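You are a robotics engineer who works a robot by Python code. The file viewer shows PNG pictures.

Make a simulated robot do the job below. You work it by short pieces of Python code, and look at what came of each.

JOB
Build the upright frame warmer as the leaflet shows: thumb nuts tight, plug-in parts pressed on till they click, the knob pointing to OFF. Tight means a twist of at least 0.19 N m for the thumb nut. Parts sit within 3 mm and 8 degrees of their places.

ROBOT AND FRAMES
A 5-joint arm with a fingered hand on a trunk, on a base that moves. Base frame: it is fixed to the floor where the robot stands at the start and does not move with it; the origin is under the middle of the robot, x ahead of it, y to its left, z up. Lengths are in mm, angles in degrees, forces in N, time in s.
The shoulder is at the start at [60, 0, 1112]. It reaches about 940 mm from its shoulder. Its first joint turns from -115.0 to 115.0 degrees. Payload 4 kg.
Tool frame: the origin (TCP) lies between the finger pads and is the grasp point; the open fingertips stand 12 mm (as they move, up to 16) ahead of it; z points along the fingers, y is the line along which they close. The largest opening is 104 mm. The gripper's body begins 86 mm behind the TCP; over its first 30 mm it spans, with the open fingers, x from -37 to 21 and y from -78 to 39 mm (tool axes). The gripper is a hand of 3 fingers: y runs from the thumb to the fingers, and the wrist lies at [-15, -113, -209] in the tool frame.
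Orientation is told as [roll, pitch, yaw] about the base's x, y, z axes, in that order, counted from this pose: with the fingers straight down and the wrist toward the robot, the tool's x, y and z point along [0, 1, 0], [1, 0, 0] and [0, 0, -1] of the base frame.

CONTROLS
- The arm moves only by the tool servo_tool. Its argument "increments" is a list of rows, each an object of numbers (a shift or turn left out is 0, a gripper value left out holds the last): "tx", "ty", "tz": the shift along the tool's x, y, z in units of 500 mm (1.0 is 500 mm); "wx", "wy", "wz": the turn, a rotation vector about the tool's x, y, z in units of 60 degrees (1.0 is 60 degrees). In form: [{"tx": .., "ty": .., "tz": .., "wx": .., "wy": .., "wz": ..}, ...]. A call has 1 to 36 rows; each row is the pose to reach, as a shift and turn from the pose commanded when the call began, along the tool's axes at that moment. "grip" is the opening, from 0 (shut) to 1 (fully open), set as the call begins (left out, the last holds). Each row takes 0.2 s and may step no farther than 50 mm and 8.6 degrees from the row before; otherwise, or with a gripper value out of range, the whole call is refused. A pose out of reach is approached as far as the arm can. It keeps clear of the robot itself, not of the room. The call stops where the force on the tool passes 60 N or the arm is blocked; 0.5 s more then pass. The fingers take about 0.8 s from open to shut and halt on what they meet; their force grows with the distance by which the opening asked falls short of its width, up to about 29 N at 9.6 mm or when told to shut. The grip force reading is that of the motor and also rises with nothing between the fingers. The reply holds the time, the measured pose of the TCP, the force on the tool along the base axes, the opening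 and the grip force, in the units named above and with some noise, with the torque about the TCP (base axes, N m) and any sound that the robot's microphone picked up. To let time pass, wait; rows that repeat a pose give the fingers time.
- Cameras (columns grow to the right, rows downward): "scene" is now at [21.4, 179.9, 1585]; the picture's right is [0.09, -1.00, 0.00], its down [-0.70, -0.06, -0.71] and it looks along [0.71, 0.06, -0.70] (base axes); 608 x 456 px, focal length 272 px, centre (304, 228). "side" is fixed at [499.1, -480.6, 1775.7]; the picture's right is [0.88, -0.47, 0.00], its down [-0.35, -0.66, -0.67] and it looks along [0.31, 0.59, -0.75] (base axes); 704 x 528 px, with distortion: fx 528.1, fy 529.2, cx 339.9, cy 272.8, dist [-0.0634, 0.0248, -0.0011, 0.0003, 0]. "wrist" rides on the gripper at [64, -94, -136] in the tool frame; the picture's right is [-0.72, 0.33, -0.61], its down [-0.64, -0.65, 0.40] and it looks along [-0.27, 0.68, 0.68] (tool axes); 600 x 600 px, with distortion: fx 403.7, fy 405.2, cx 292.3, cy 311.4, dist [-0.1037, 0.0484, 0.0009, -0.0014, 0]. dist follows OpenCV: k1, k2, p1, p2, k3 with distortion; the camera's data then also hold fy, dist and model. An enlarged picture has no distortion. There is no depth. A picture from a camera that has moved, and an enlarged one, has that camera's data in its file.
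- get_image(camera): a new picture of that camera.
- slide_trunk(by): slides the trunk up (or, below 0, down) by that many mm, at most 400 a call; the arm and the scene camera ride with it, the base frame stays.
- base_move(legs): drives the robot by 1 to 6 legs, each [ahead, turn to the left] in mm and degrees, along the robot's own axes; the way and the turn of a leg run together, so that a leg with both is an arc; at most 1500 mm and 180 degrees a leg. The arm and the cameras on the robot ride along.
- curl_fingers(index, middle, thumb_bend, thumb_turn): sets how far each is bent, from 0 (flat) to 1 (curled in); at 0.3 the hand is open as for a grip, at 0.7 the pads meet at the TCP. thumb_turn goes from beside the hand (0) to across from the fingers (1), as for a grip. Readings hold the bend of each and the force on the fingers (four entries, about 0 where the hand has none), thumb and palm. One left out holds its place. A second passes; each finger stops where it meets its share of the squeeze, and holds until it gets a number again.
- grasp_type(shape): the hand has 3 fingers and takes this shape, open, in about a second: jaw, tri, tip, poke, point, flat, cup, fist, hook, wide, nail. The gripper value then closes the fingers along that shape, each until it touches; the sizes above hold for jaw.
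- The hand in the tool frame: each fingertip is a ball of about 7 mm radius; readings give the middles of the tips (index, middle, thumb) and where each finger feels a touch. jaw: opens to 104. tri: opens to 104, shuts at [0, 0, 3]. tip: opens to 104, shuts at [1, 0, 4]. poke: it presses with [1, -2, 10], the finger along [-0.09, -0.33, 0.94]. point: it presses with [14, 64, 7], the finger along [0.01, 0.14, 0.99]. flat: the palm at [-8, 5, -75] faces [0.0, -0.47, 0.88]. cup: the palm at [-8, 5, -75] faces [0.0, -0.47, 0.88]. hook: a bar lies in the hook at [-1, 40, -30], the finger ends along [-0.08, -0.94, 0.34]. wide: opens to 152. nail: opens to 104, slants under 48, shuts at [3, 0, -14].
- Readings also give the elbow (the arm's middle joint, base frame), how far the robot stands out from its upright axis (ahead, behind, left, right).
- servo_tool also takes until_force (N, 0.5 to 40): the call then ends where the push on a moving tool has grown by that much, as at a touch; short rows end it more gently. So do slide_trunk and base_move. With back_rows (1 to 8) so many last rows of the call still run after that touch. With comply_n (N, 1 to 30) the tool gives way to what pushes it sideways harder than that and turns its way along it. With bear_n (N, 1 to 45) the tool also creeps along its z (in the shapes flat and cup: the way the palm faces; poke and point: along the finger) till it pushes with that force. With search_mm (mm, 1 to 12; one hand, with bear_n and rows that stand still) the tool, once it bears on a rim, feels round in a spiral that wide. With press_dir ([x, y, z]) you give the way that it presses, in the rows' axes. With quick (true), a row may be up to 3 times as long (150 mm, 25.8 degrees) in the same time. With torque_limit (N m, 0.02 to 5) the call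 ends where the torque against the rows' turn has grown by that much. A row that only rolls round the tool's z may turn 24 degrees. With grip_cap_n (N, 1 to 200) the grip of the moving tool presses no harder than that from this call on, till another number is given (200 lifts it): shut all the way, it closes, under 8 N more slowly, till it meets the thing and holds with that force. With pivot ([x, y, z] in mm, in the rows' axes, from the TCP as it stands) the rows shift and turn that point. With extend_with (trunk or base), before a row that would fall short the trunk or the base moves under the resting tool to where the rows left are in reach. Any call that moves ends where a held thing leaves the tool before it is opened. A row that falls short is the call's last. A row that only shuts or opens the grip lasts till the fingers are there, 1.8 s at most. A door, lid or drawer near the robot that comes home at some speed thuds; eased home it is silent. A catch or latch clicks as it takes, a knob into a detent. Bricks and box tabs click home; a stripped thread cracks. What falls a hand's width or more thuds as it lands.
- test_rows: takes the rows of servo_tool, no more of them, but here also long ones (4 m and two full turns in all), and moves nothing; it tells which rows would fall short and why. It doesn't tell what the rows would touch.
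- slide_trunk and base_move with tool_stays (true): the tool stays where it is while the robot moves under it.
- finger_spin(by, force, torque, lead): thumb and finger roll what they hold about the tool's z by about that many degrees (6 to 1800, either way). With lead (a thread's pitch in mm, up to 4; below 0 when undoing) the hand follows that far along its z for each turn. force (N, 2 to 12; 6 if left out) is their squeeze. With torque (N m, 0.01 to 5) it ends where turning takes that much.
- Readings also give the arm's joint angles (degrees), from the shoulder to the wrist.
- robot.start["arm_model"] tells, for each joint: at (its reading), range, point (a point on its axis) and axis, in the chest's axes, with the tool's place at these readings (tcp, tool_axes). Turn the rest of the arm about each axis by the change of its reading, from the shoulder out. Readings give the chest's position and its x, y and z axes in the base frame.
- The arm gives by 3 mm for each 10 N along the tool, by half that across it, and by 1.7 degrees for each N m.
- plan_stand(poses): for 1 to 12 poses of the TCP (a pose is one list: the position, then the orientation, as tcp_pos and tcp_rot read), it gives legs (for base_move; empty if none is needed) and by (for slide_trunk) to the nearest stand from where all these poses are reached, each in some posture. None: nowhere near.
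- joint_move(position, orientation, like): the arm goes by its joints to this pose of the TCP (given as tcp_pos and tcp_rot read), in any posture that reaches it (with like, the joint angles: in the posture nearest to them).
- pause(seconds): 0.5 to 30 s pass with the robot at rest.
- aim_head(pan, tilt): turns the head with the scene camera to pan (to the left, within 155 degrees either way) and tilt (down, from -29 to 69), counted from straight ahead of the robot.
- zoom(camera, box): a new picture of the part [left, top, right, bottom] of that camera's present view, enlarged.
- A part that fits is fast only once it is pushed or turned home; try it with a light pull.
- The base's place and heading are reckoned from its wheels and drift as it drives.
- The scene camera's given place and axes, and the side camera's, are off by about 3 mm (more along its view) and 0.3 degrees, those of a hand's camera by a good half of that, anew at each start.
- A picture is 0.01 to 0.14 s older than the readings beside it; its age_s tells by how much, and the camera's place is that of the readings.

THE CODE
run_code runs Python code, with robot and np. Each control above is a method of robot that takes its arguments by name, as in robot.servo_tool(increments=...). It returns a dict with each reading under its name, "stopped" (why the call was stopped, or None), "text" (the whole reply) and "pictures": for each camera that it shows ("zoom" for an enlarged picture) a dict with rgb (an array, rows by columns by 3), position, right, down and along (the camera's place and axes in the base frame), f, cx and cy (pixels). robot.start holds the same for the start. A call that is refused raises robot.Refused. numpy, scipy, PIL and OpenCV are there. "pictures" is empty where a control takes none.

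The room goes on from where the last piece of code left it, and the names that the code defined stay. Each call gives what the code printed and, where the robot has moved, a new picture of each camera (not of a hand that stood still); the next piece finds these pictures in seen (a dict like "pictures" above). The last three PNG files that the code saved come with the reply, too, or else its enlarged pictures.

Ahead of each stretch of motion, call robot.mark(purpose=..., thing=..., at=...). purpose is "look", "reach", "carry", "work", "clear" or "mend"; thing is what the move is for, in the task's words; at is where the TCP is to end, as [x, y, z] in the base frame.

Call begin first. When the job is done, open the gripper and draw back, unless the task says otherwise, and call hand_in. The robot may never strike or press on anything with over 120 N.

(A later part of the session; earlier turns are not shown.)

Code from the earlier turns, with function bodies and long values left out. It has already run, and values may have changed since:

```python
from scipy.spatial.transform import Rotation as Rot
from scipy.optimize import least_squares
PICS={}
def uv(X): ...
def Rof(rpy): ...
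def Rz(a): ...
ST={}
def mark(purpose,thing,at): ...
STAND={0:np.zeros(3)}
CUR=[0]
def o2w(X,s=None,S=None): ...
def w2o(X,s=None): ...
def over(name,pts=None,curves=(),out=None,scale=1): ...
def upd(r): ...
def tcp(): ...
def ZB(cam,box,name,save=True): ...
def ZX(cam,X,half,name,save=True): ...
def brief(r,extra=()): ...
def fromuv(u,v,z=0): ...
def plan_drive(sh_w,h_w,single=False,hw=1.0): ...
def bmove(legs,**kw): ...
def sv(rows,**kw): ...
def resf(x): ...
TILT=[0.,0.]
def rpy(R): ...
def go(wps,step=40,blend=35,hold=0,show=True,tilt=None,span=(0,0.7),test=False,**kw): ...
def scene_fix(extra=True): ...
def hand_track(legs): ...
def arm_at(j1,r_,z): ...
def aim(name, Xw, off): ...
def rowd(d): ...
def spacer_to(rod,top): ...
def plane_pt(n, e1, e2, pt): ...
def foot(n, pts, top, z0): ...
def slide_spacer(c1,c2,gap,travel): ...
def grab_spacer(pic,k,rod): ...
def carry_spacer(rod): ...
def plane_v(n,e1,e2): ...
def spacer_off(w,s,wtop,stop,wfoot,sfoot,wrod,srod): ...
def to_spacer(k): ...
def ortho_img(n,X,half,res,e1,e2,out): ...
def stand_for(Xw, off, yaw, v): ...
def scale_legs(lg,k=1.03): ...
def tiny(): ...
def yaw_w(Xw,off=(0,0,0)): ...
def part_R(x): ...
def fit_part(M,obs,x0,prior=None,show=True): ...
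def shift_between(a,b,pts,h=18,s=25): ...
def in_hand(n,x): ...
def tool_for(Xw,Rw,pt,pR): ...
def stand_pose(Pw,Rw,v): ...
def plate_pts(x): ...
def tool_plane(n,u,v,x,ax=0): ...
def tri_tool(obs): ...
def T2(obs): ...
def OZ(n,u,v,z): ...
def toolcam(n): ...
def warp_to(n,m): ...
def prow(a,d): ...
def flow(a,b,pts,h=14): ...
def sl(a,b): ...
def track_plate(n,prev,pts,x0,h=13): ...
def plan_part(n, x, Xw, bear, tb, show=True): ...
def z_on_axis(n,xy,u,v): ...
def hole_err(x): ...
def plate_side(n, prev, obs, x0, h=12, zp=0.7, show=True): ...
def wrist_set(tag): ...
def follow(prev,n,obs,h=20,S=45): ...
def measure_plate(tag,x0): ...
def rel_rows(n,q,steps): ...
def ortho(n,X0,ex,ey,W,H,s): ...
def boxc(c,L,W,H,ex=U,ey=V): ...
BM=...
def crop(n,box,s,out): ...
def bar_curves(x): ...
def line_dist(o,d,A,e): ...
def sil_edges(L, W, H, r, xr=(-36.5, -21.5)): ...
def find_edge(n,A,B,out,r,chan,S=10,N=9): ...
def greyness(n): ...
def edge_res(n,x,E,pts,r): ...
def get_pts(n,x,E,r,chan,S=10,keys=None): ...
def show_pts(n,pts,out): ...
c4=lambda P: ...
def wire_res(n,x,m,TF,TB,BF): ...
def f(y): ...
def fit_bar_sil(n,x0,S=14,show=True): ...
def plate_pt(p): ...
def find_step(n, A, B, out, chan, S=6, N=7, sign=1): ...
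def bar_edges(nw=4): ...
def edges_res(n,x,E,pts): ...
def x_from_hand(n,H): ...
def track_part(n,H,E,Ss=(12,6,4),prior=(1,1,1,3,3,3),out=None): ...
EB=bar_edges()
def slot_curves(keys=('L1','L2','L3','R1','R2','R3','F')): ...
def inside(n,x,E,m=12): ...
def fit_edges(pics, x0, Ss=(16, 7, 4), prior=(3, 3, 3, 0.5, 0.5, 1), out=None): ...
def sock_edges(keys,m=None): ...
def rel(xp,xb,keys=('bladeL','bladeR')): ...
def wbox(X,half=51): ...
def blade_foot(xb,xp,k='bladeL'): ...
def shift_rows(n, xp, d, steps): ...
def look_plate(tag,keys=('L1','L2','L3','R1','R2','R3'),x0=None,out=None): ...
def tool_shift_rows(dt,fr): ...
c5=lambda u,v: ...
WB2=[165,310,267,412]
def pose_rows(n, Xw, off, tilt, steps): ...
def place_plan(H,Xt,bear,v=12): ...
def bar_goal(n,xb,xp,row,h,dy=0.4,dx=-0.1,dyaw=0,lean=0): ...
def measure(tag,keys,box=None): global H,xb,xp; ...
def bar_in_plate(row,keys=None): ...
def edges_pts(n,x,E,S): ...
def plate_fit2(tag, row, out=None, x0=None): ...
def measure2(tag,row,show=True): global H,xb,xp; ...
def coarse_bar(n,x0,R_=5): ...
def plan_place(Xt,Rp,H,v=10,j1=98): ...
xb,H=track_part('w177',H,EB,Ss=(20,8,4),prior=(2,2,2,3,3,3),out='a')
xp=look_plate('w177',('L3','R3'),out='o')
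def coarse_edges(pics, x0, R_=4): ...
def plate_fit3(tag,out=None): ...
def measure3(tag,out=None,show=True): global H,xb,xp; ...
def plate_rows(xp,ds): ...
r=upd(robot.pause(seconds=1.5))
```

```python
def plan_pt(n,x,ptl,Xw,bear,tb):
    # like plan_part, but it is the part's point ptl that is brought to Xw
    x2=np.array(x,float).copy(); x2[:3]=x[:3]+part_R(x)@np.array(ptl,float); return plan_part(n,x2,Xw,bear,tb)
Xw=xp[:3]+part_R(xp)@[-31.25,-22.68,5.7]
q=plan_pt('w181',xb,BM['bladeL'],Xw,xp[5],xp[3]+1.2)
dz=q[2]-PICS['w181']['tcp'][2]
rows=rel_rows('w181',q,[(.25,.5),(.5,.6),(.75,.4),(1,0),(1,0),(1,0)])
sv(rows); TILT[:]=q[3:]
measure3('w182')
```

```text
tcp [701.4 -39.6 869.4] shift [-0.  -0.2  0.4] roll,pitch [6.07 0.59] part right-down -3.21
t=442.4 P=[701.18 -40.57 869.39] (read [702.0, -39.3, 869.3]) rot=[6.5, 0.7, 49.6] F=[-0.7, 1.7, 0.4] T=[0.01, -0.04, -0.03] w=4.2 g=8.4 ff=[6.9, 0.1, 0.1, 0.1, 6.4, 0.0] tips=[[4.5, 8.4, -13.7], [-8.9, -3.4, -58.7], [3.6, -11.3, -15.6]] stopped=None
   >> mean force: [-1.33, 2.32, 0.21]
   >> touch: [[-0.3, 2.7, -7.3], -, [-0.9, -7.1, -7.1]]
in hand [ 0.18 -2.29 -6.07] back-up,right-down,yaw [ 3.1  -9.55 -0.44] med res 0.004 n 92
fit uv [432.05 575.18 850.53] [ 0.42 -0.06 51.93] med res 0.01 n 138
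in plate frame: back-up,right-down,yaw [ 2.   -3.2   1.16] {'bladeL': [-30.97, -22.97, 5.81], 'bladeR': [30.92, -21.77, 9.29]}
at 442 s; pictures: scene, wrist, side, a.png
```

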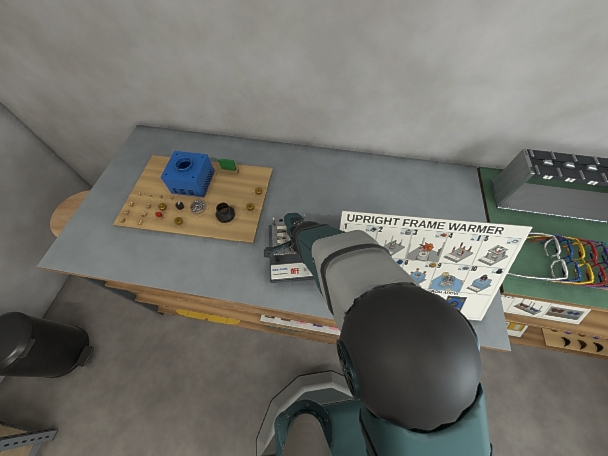

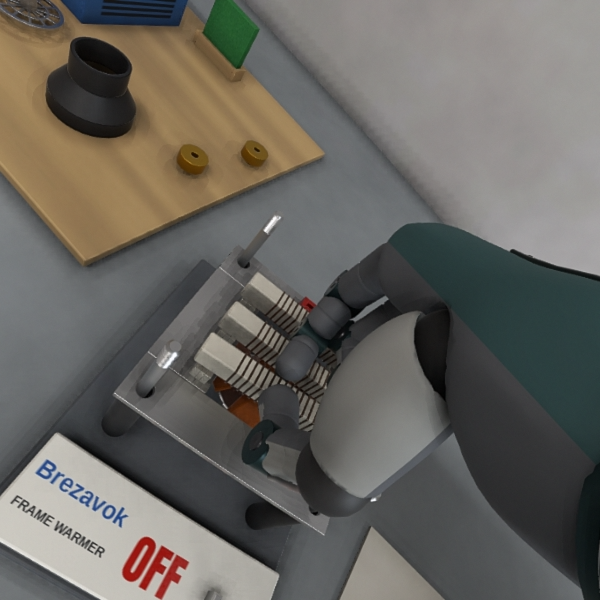

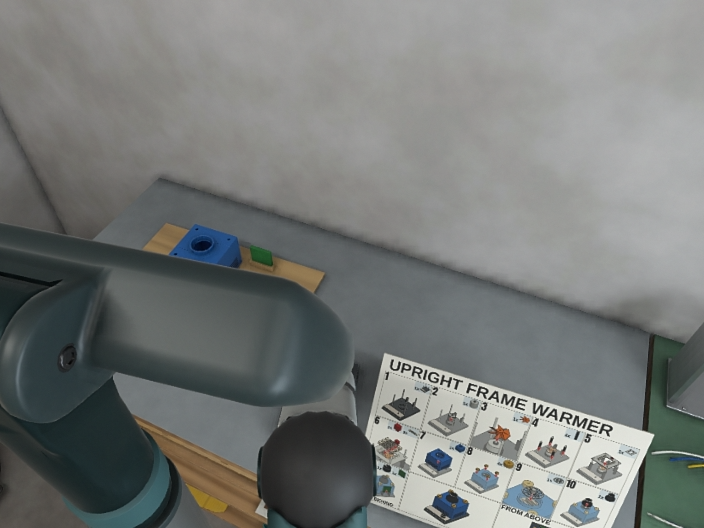

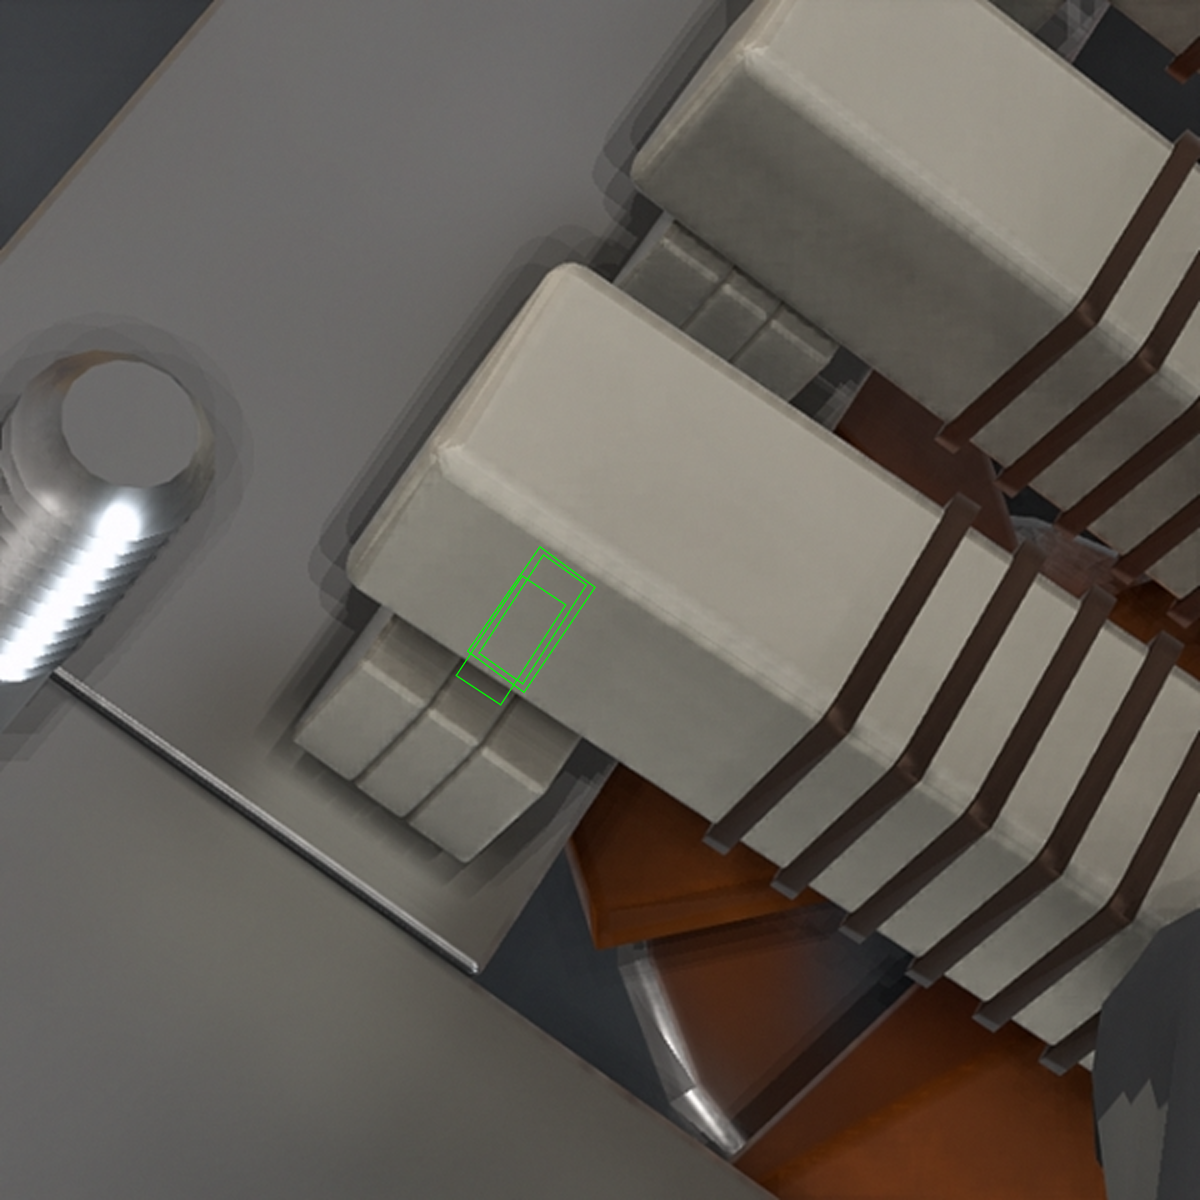

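```python
def pf():
    f=np.array(ST.get('mean force',ST['contact_force'])); Rm=Rz(STAND[CUR[0]][2]).T@part_R(np.r_[0,0,0,0,0,xp[5]]); print('force in plate axes',(f@Rm).round(2))
sv(plate_rows(xp,[(-.5,-.2,-.4),(-.9,-.4,-.9),(-.9,-.4,-.9),(-.9,-.4,-.9)])); pf()
measure3('w183',show=False); tiny()
```

```text
t=443.5 P=[701.51 -38.74 868.83] (read [700.4, -39.0, 867.7]) rot=[6.5, 0.8, 49.6] F=[0.7, -0.6, -0.9] T=[0.04, 0.01, 0.0] w=4.1 g=8.0 ff=[6.6, 0.0, 0.0, 0.1, 6.1, 0.1] tips=[[4.1, 7.8, -12.9], [-8.9, -3.4, -58.7], [3.6, -11.3, -15.6]] stopped=None
   >> mean force: [0.36, 0.14, 0.75]
   >> touch: [[-1.3, 2.9, -8.5], -, [-1.4, -7.0, -6.4]]
force in plate axes [0.17 0.35 0.75]
in hand [ 0.37 -2.24 -6.37] back-up,right-down,yaw [  0.63 -10.76  -1.52] med res 0.011 n 92
fit uv [431.06 576.69 851.26] [ 0.39 -0.   52.16] med res 0.009 n 138
in plate frame: back-up,right-down,yaw [-0.53 -4.42  0.16] {'bladeL': [-31.17, -23.32, 4.18], 'bladeR': [30.65, -23.13, 8.96]}
at 444 s; pictures: scene, wrist, side, t.png
```

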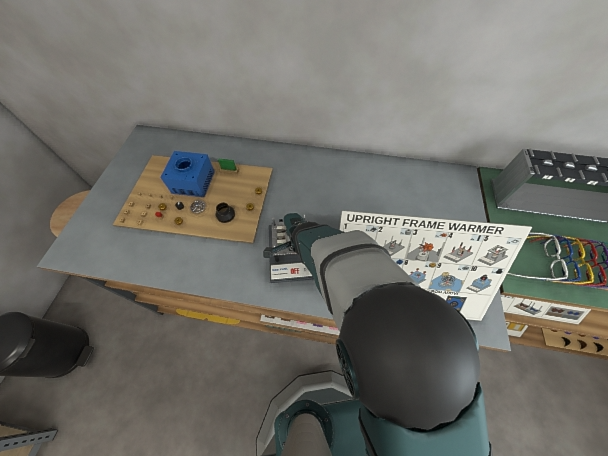

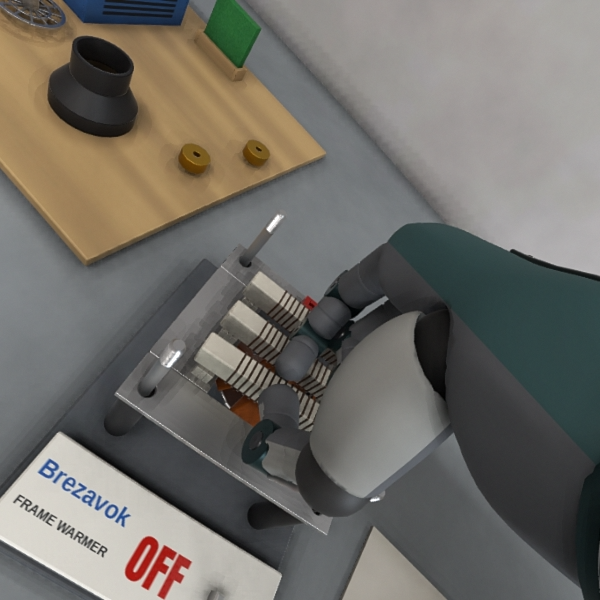

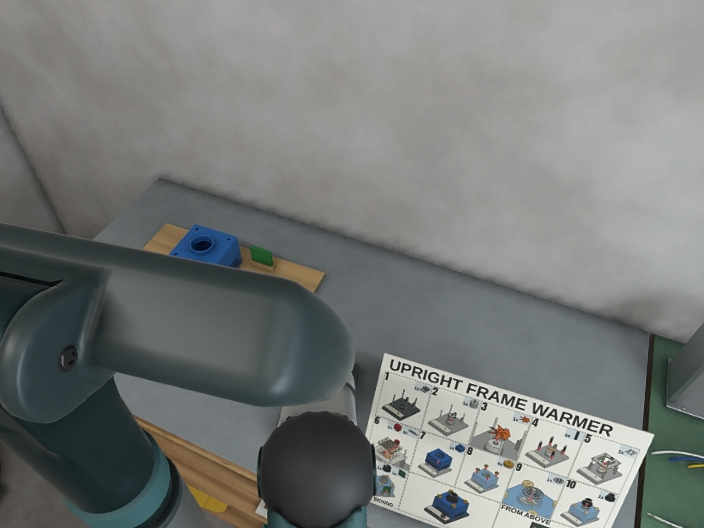

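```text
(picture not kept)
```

```python
sv(plate_rows(xp,[(.2,.25,0),(.4,.5,-.1),(.4,.5,-.2),(.4,.5,-.2)])); pf()
EB_all=dict(EB)
EB={k:v for k,v in bar_edges(5).items() if k not in ('LB','LBo')}
EB['LT']=([-37.05,-3.5,-0.95],[-37.05,3.5,-0.95],[-1,0,1],0.95)
def measure3(tag,out=None,show=True):
    global xb,H,xp
    ZB('wrist',WB2,tag,False); E={k:v for k,v in EB.items() if k!='LT'}; xb,H=track_part(tag,H,E,Ss=(16,7,4),prior=(2,2,2,3,3,3),out='b')
    xp=plate_fit3(tag,out); rel(xp,xb)
measure3('w184')
for n in ('w183','w182','w179'):
    x_,_=track_part(n,H if n!='w179' else in_hand('w179',x_from_hand('w179',(np.array([0.35,-1.86,-6.42]),np.diag([-1,1,-1.])@Rot.from_rotvec(np.radians([-2.75,-8.7,-4.87])).as_matrix()))),{k:v for k,v in EB.items() if k!='LT'},Ss=(16,7,4),prior=(2,2,2,3,3,3))
```

```text
t=444.4 P=[701.58 -38.28 867.33] (read [702.8, -39.7, 867.5]) rot=[6.4, 0.8, 49.6] F=[0.3, 0.6, -0.3] T=[-0.01, -0.05, -0.02] w=4.0 g=8.0 ff=[6.4, 0.0, 0.0, 0.0, 6.2, 0.1] tips=[[4.1, 7.8, -12.9], [-8.9, -3.4, -58.7], [3.6, -11.3, -15.6]] stopped=None
   >> touch: [[-0.8, 3.5, -7.8], -, [-0.6, -7.9, -7.1]]
force in plate axes [0.17 0.34 0.75]
in hand [ 0.25 -1.93 -6.06] back-up,right-down,yaw [-0.79 -9.65 -1.83] med res 0.003 n 85
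fit uv [430.28 576.38 850.52] [ 0.27  0.04 52.24] med res 0.006 n 102
in plate frame: back-up,right-down,yaw [-1.84 -3.42 -0.18] {'bladeL': [-30.92, -22.81, 3.58], 'bladeR': [30.97, -22.95, 7.28]}
in hand [ 0.27 -2.05 -6.1 ] back-up,right-down,yaw [  0.28 -10.92  -1.72] med res 0.003 n 85
in hand [ 0.23 -2.37 -6.2 ] back-up,right-down,yaw [ 3.22 -9.54 -0.39] med res 0.004 n 85
in hand [ 0.25 -1.67 -6.17] back-up,right-down,yaw [-3.21 -8.87 -5.11] med res 0.003 n 84
at 444 s; pictures: scene, wrist, side, b.png
```

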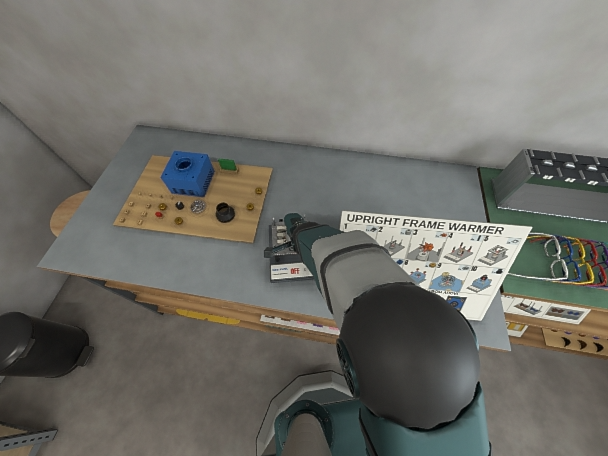

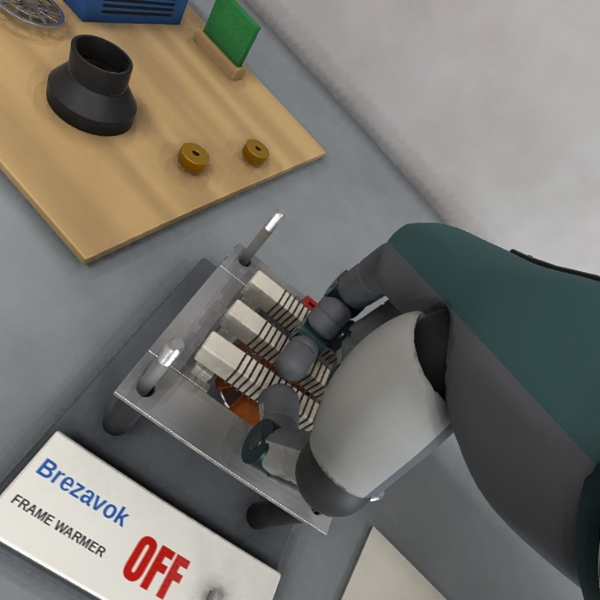

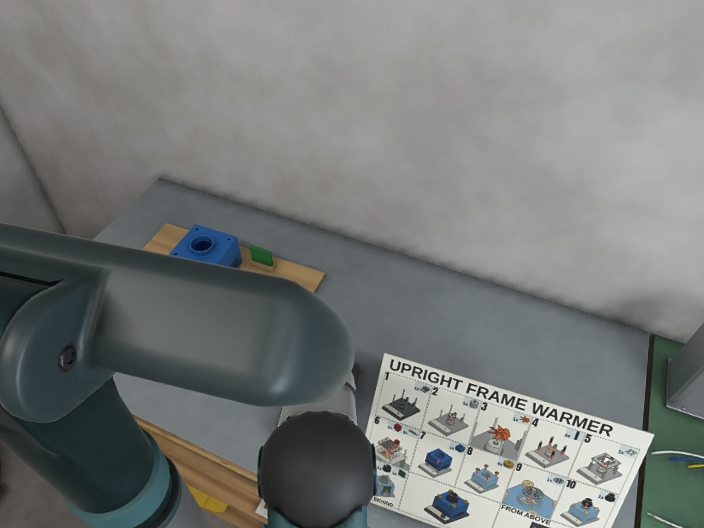

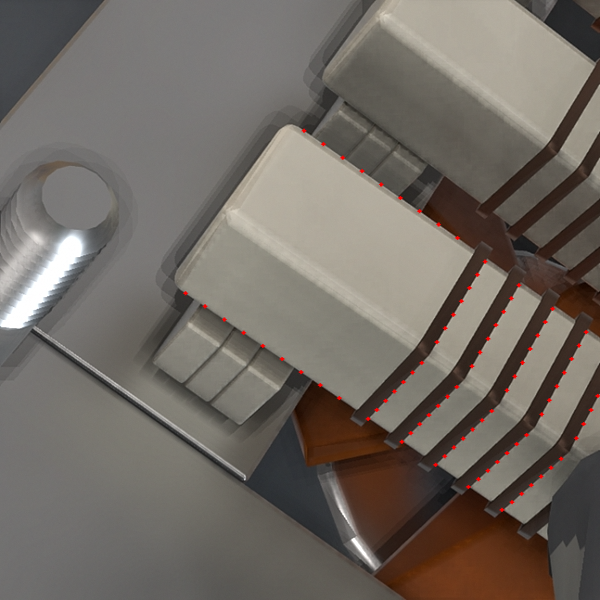

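```python
Rm=Rz(STAND[CUR[0]][2]).T@part_R(np.r_[0,0,0,0,0,xp[5]])
Po=PICS['w184']['tcp']; ro=rpy(PICS['w184']['Rt'])
q=np.r_[Po+Rm@[0.8,-0.15,-3.4],ro[0],ro[1]-2.5]
rows=rel_rows('w184',q,[(.25,0),(.5,0),(.75,0),(1,0),(1,-1.2),(1,-2.4),(1,-3.6),(1,-4.2)])
sv(rows,until_force=10); TILT[:]=q[3:]
measure3('w185')
```

```text
t=446.2 P=[702.37 -39.44 863.56] (read [701.5, -38.5, 864.3]) rot=[6.5, -2.0, 50.4] F=[0.9, 0.4, 7.7] T=[0.09, -0.02, 0.0] w=5.0 g=7.8 ff=[16.5, 0.0, 0.0, 0.0, 8.3, 0.0] tips=[[4.1, 7.8, -12.9], [-8.9, -3.4, -58.7], [3.6, -11.3, -15.6]] stopped=None
   >> touch: [[1.5, 9.2, -7.4], -, [-1.0, -6.7, -7.3]]
   >> heard: snap
in hand [ 0.16 -1.93 -6.33] back-up,right-down,yaw [-1.6  -6.42 -2.13] med res 0.006 n 84
fit uv [431.01 576.2  850.29] [ 0.41  0.03 52.2 ] med res 0.006 n 102
in plate frame: back-up,right-down,yaw [ 0.02 -0.17  0.18] {'bladeL': [-31.1, -22.66, 1.97], 'bladeR': [30.9, -22.46, 2.15]}
at 446 s; pictures: scene, wrist, side, b.png
```

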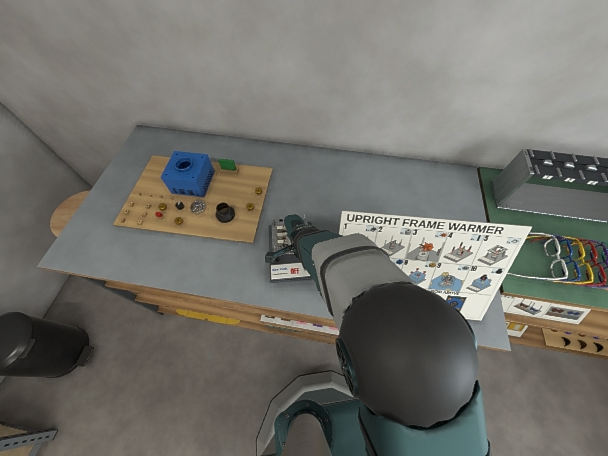

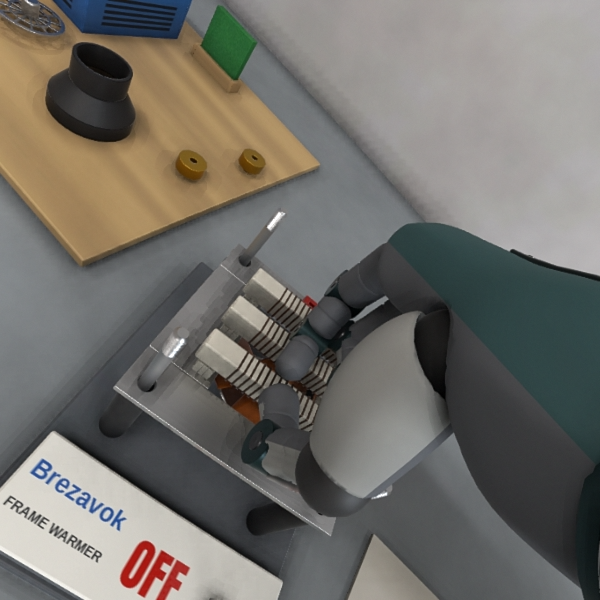

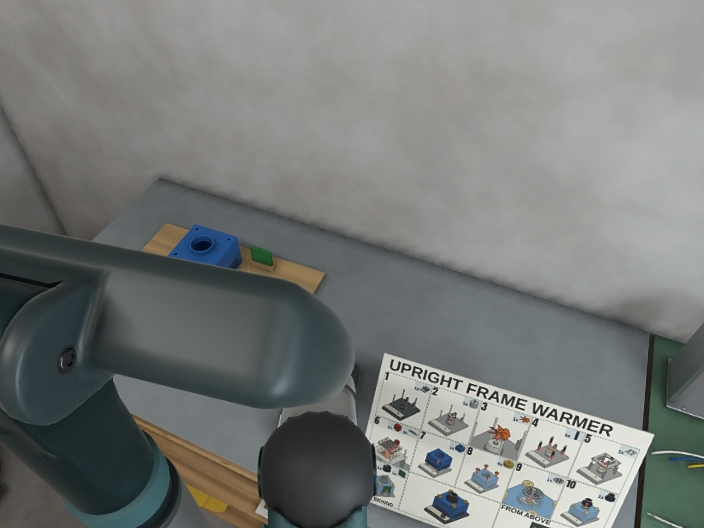

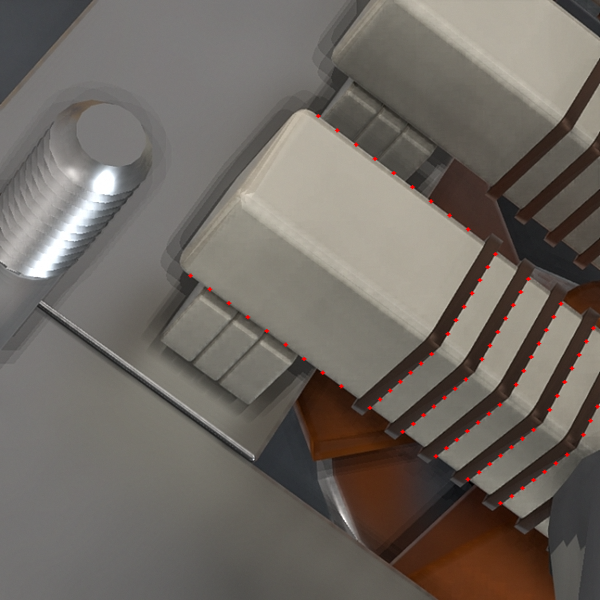

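```python
sv([rowd(np.array([0,0,d])) for d in (2,4,5.5,5.5,5.5)]); pf()
measure3('w186'); tiny()
```

```text
t=447.3 P=[701.31 -39.61 864.13] (read [701.3, -39.3, 865.9]) rot=[6.3, -1.8, 50.4] F=[0.1, 0.8, -1.3] T=[0.03, -0.01, 0.05] w=4.1 g=7.4 ff=[9.3, 0.1, 0.0, 0.0, 5.8, 0.1] tips=[[4.1, 7.8, -12.9], [-8.9, -3.4, -58.7], [3.6, -11.3, -15.6]] stopped=None
   >> mean force: [0.2, 0.13, -0.68]
   >> touch: [[0.1, 7.4, -8.4], -, [-1.2, -6.8, -6.5]]
force in plate axes [ 0.06  0.23 -0.68]
in hand [ 0.15 -1.8  -6.01] back-up,right-down,yaw [-1.49 -6.37 -2.37] med res 0.005 n 84
fit uv [430.54 575.47 850.34] [ 0.2   0.11 52.01] med res 0.006 n 102
in plate frame: back-up,right-down,yaw [-0.01 -0.14  0.17] {'bladeL': [-31.14, -22.79, 2.13], 'bladeR': [30.86, -22.61, 2.28]}
at 447 s; pictures: scene, wrist, side, b.png, t.png
```

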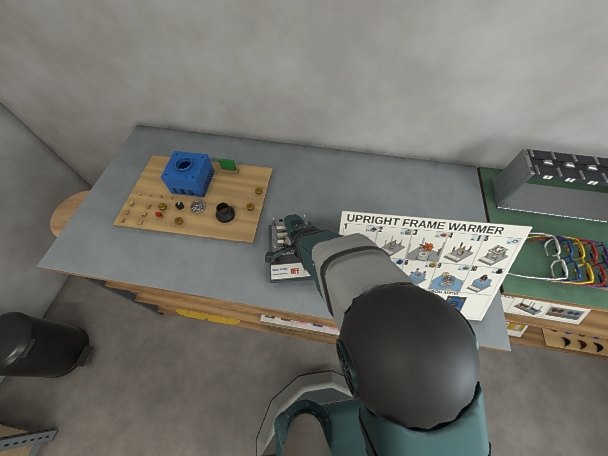

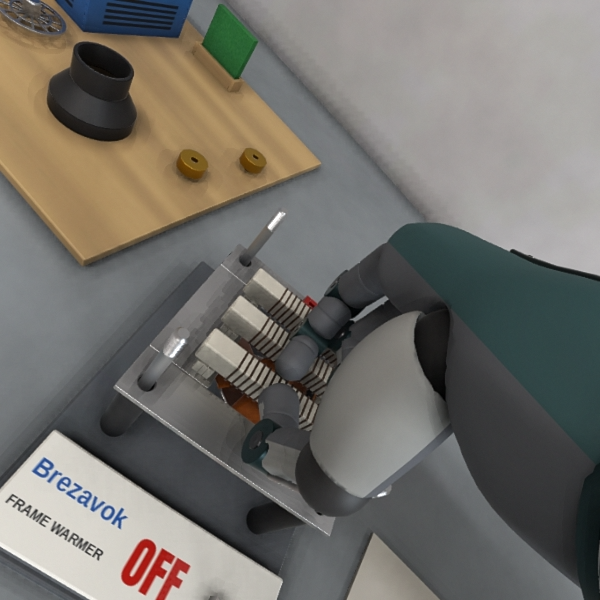

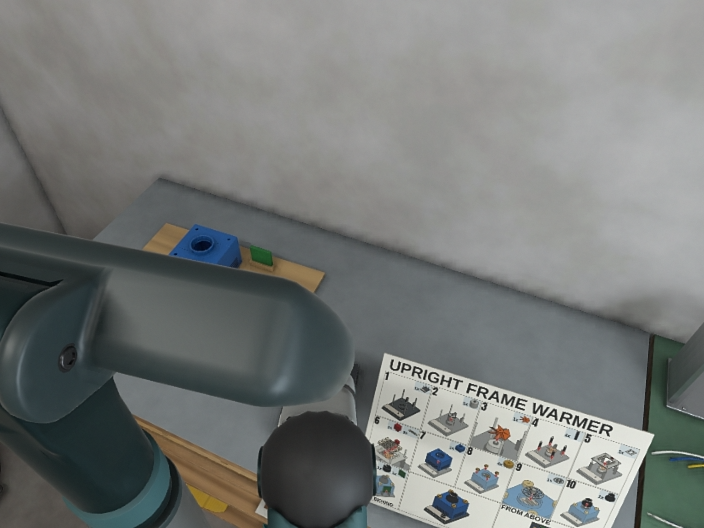

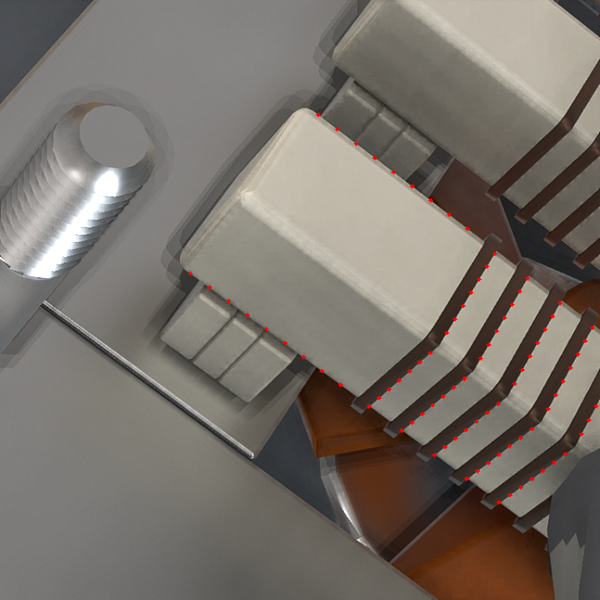

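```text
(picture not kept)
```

```python
mark('clear','heater bar',tcp()+[0,0,52])
go([tcp()+[0,0,4],tcp()+[0,0,53]],step=14,blend=5,tilt=[0,-2.5],span=(0.3,1),grip=0.125)
ZB('wrist',[90,310,330,550],'w187v')
FUSE=fromuv(-25.6,620.5,809)
NOFF=np.array([0.8,-1.7,-7.4])
Rw=Rof([0,-2.5,39.2]); sh=stand_pose(FUSE-Rw@NOFF,Rw,8); print(uv(sh))
lg=plan_drive(sh,-58); print(hand_track(lg),ST['joint angles'])
mark('reach','fuse',w2o(FUSE)-[0,0,7])
bmove(lg); scene_fix()
print('yaw at fuse',yaw_w(FUSE,NOFF),'hand uv',uv(o2w(tcp())))
ZX('wrist',FUSE,51,'w188'); over('w188',curves=boxc(FUSE,15,12,15),out='a')
```

```text
t=448.8 P=[700.74 -39.94 919.21] (read [701.3, -37.9, 919.2]) rot=[0.2, -2.5, 58.7] F=[-0.3, -0.2, -1.0] T=[0.0, 0.0, -0.01] w=14.1 g=0.0 ff=[0.0, 0.0, 0.0, 0.0, 0.0, 0.0] tips=[[3.3, 13.9, -14.6], [-9.5, -4.9, -47.6], [3.2, -15.4, -14.5]] stopped=None
   err [-0.57 -0.33  2.08]
[-4.35  8.    0.  ]
legs [[-356.1, -25.22], [-356.1, 2.38]] end heading -62.1 centre uv [-63.96  15.03] max v 15.0
[[411. 554.]
 [388. 556.]
 [365. 560.]
 [343. 567.]
 [249. 581.]
 [155. 594.]
 [ 60. 606.]
 [-35. 617.]] [-98.1, 35.4, 0.0, 103.7, 0.0, 1.2, 0.2]
t=453.4 P=[501.03 367.35 918.14] (read [500.3, 367.1, 919.7]) rot=[0.2, -2.6, 35.9] F=[-0.4, -0.2, -0.7] T=[-0.02, -0.01, 0.0] w=14.1 g=0.0 ff=[0.0, 0.0, 0.0, 0.0, 0.1, 0.0] tips=[[3.3, 13.9, -14.6], [-9.1, -3.9, -46.6], [3.2, -15.4, -14.5]] stopped=None joint angles=[-98.1, 35.4, 0.0, 103.7, 0.0, 1.2, 0.2] robot x, y, heading=[-11.5, 49.1, -62.1]
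   shoulder uv [  17.45   10.69 1112.09] heading -62.0178375692327
stand [-34.67  59.49   4.94] n 12 res {'hFR': 0.3, 'hBR': 0.3, 'nut4': 0.3, 'hBL': 0.3, 'bBR': 0.8, 'fholder': 0.7, 'nut3': 0.3, 'bFR': 0.9, 'Brez': 2.1, 'OFF': 1.9}
   shoulder uv [  -2.86    4.24 1112.09] heading -57.08
yaw at fuse 39.33594589924513 hand uv [-43.18 614.15 918.14]
at 453 s; pictures: scene, wrist, side, w187v.png, w188.png, a.png
```

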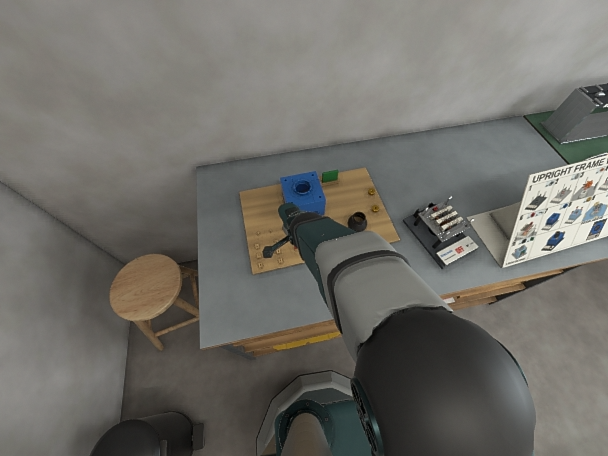

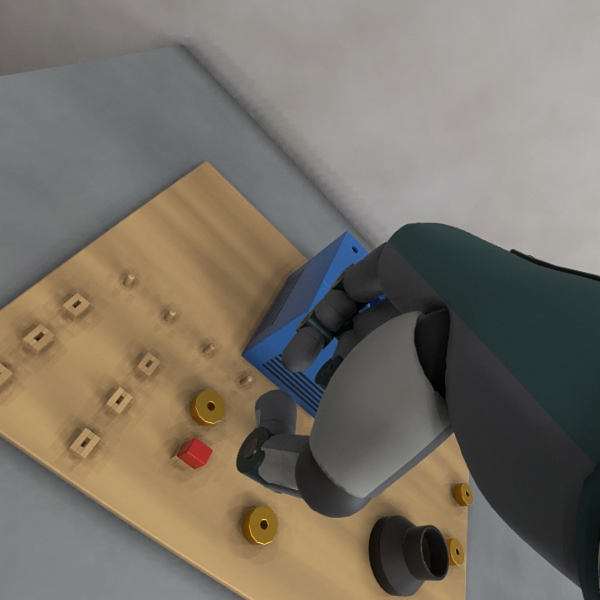

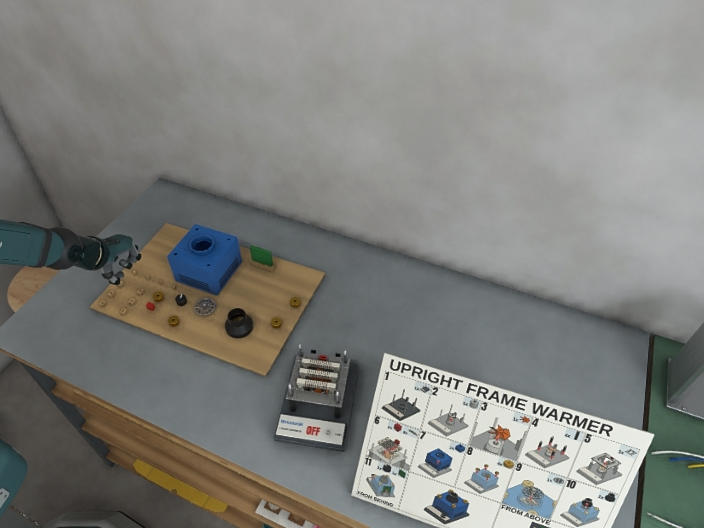

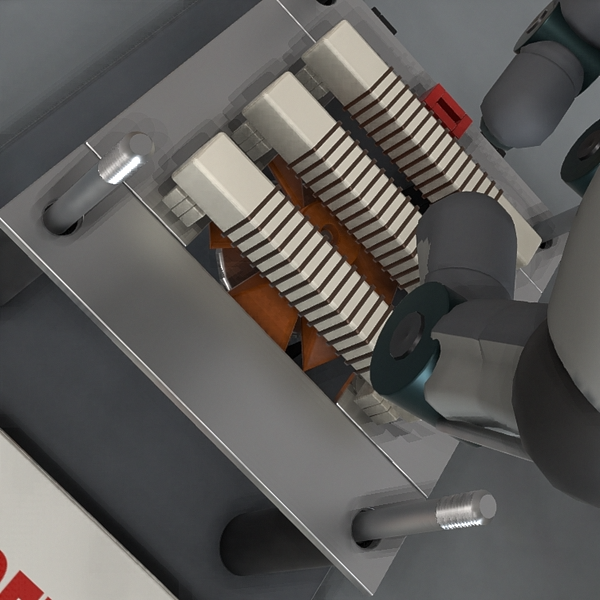

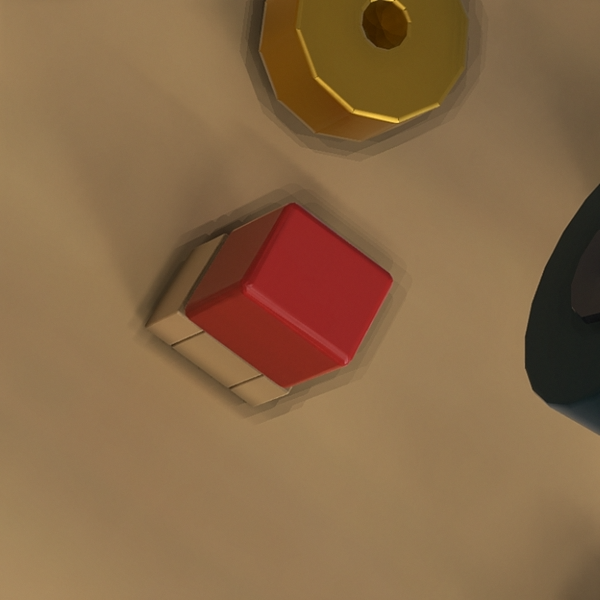

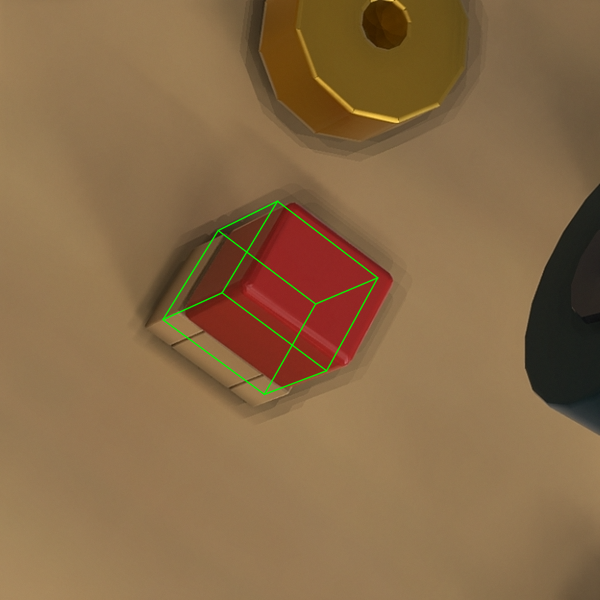

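```python
FD=[15.,11.,16.]
def fuse_edges(d=None,r=0.8,keys=None):
    L,W,Hh=FD if d is None else d; a,b=L/2-r,W/2-r; t,bo=-r,-Hh+r
    E={'tb':([-a+.7,b,t],[a-.7,b,t],[0,1,1],r),'tr':([a,-b+.7,t],[a,b-.7,t],[1,0,1],r),'fr':([a,-b,t-1],[a,-b,bo+1],[1,-1,0],r),
       'bf':([-a+.7,-b,bo],[a-.7,-b,bo],[0,-1,-1],r),'bl':([-a,-b+.7,bo],[-a,b-.7,bo],[-1,0,-1],r),'lb':([-a,b,t-1],[-a,b,bo+1],[-1,1,0],r)}
    return {k:v for k,v in E.items() if keys is None or k in keys}
FM=lambda d:{'TFL':[-d[0]/2+.3,-d[1]/2+.3,-.3],'TBL':[-d[0]/2+.3,d[1]/2-.3,-.3],'TBR':[d[0]/2-.3,d[1]/2-.3,-.3],'TFR':[d[0]/2-.3,-d[1]/2+.3,-.3],'BFL':[-d[0]/2+.3,-d[1]/2+.3,-d[2]+.3],'BFR':[d[0]/2-.3,-d[1]/2+.3,-d[2]+.3]}
xf=fit_part(FM(FD),[('w188','TFL',247,287),('w188','TBL',292,203),('w188','TBR',393,276),('w188','TFR',348,364),('w188','BFL',185,313),('w188','BFR',287,388)],np.r_[FUSE[:2],810.3,0,0,38.7],prior=(5,5,.05,.1,.1,3))
P188=edges_pts('w188',xf,fuse_edges(),6); show_pts('w188',P188,'a')
s=least_squares(lambda y: np.r_[edges_res('w188',y[:6],fuse_edges(y[6:]),P188)/.05,(y[2]-y[8]-794.3)/.1,y[3:5]/.1],np.r_[xf,FD],loss='cauchy'); print(uv(s.x[:3]),s.x[3:],np.median(abs(s.fun))*.05)
xf=s.x[:6]
Ph=aim('w188',xf[:3]+[0,0,11],NOFF); print(Ph)
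go([Ph+[0,0,35],Ph],step=25,blend=25,hold=2)
ZX('wrist',xf[:3]-[0,0,6],51,'w189'); over('w189',curves=boxc(xf[:3],*s.x[6:]),out='b')
```

```text
part uv [-24.1  621.6  810.31] tilt(back up, right down) [ 0.   -0.04] bearing 39.89 px [ 0.5 -0.3  1.3  3.3 -2.4  1.6  0.4 -5.   1.1  1.4 -3.  -4.5]
[-24.21 621.58 810.41] [ 0.01  0.02 39.17 15.51 11.44 16.11] 0.013257255846016891
[519.86 356.18 814.09]
t=455.1 P=[518.47 355.66 816.15] (read [519.5, 356.4, 815.4]) rot=[-0.2, -2.4, 34.4] F=[-0.6, -0.9, 1.1] T=[0.0, -0.01, -0.01] w=14.1 g=0.1 ff=[0.0, 0.0, 0.0, 0.0, 0.0, 0.1] tips=[[3.3, 13.9, -14.6], [-9.1, -3.9, -46.6], [3.2, -15.4, -14.5]] stopped=None
   >> mean force: [-0.28, 0.32, 0.14]
   err [-1.4  -0.53  2.06]
at 455 s; pictures: scene, wrist, side, a.png, w189.png, b.png
```

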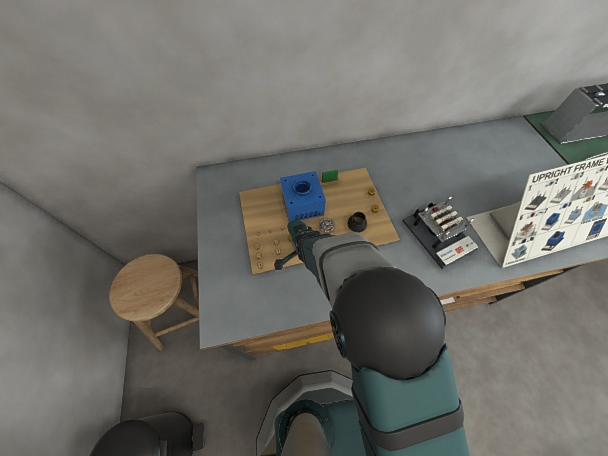

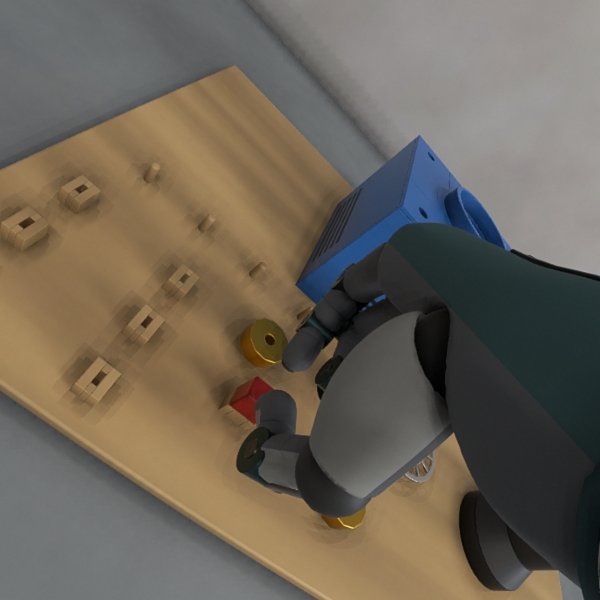

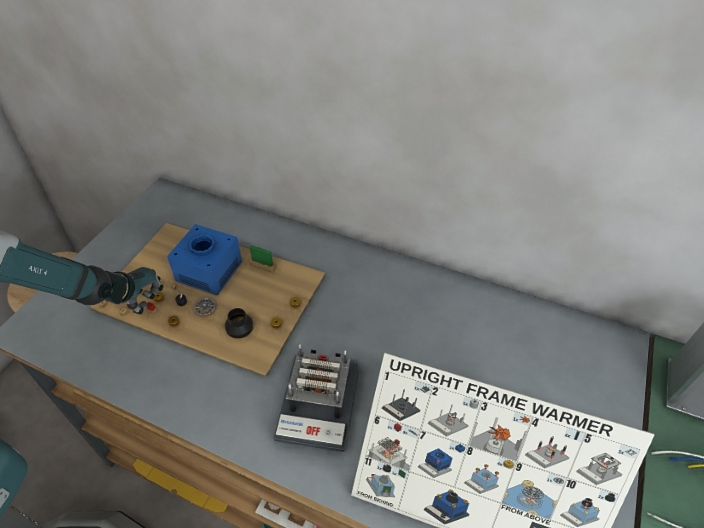

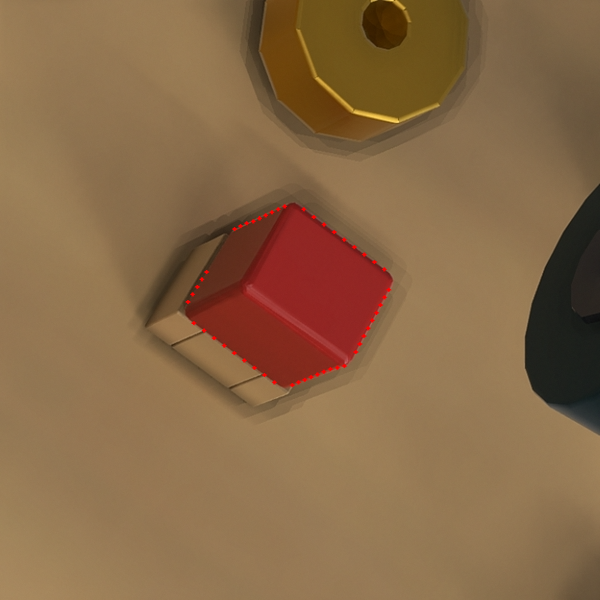

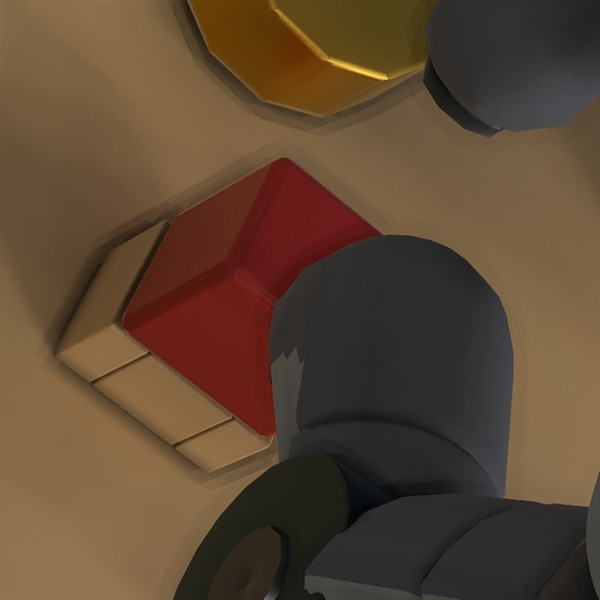

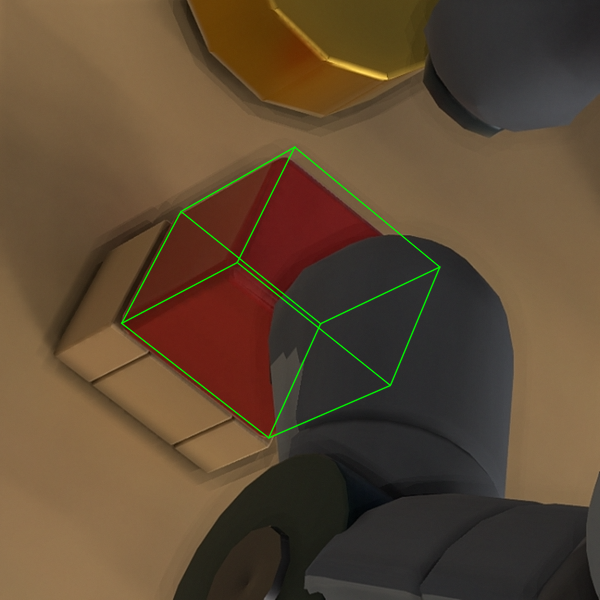

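```python
ZB('wrist',[0,160,110,270],'w189h1',False); ZB('wrist',[60,300,170,410],'w189h2',False); ZB('wrist',[110,250,220,360],'w189h3',False)
for n in ('w189h1','w189h2','w189h3'): crop(n,(0,0,600,600),2,n)
```

```text
at 455 s; pictures: w189h1.png, w189h2.png, w189h3.png
```

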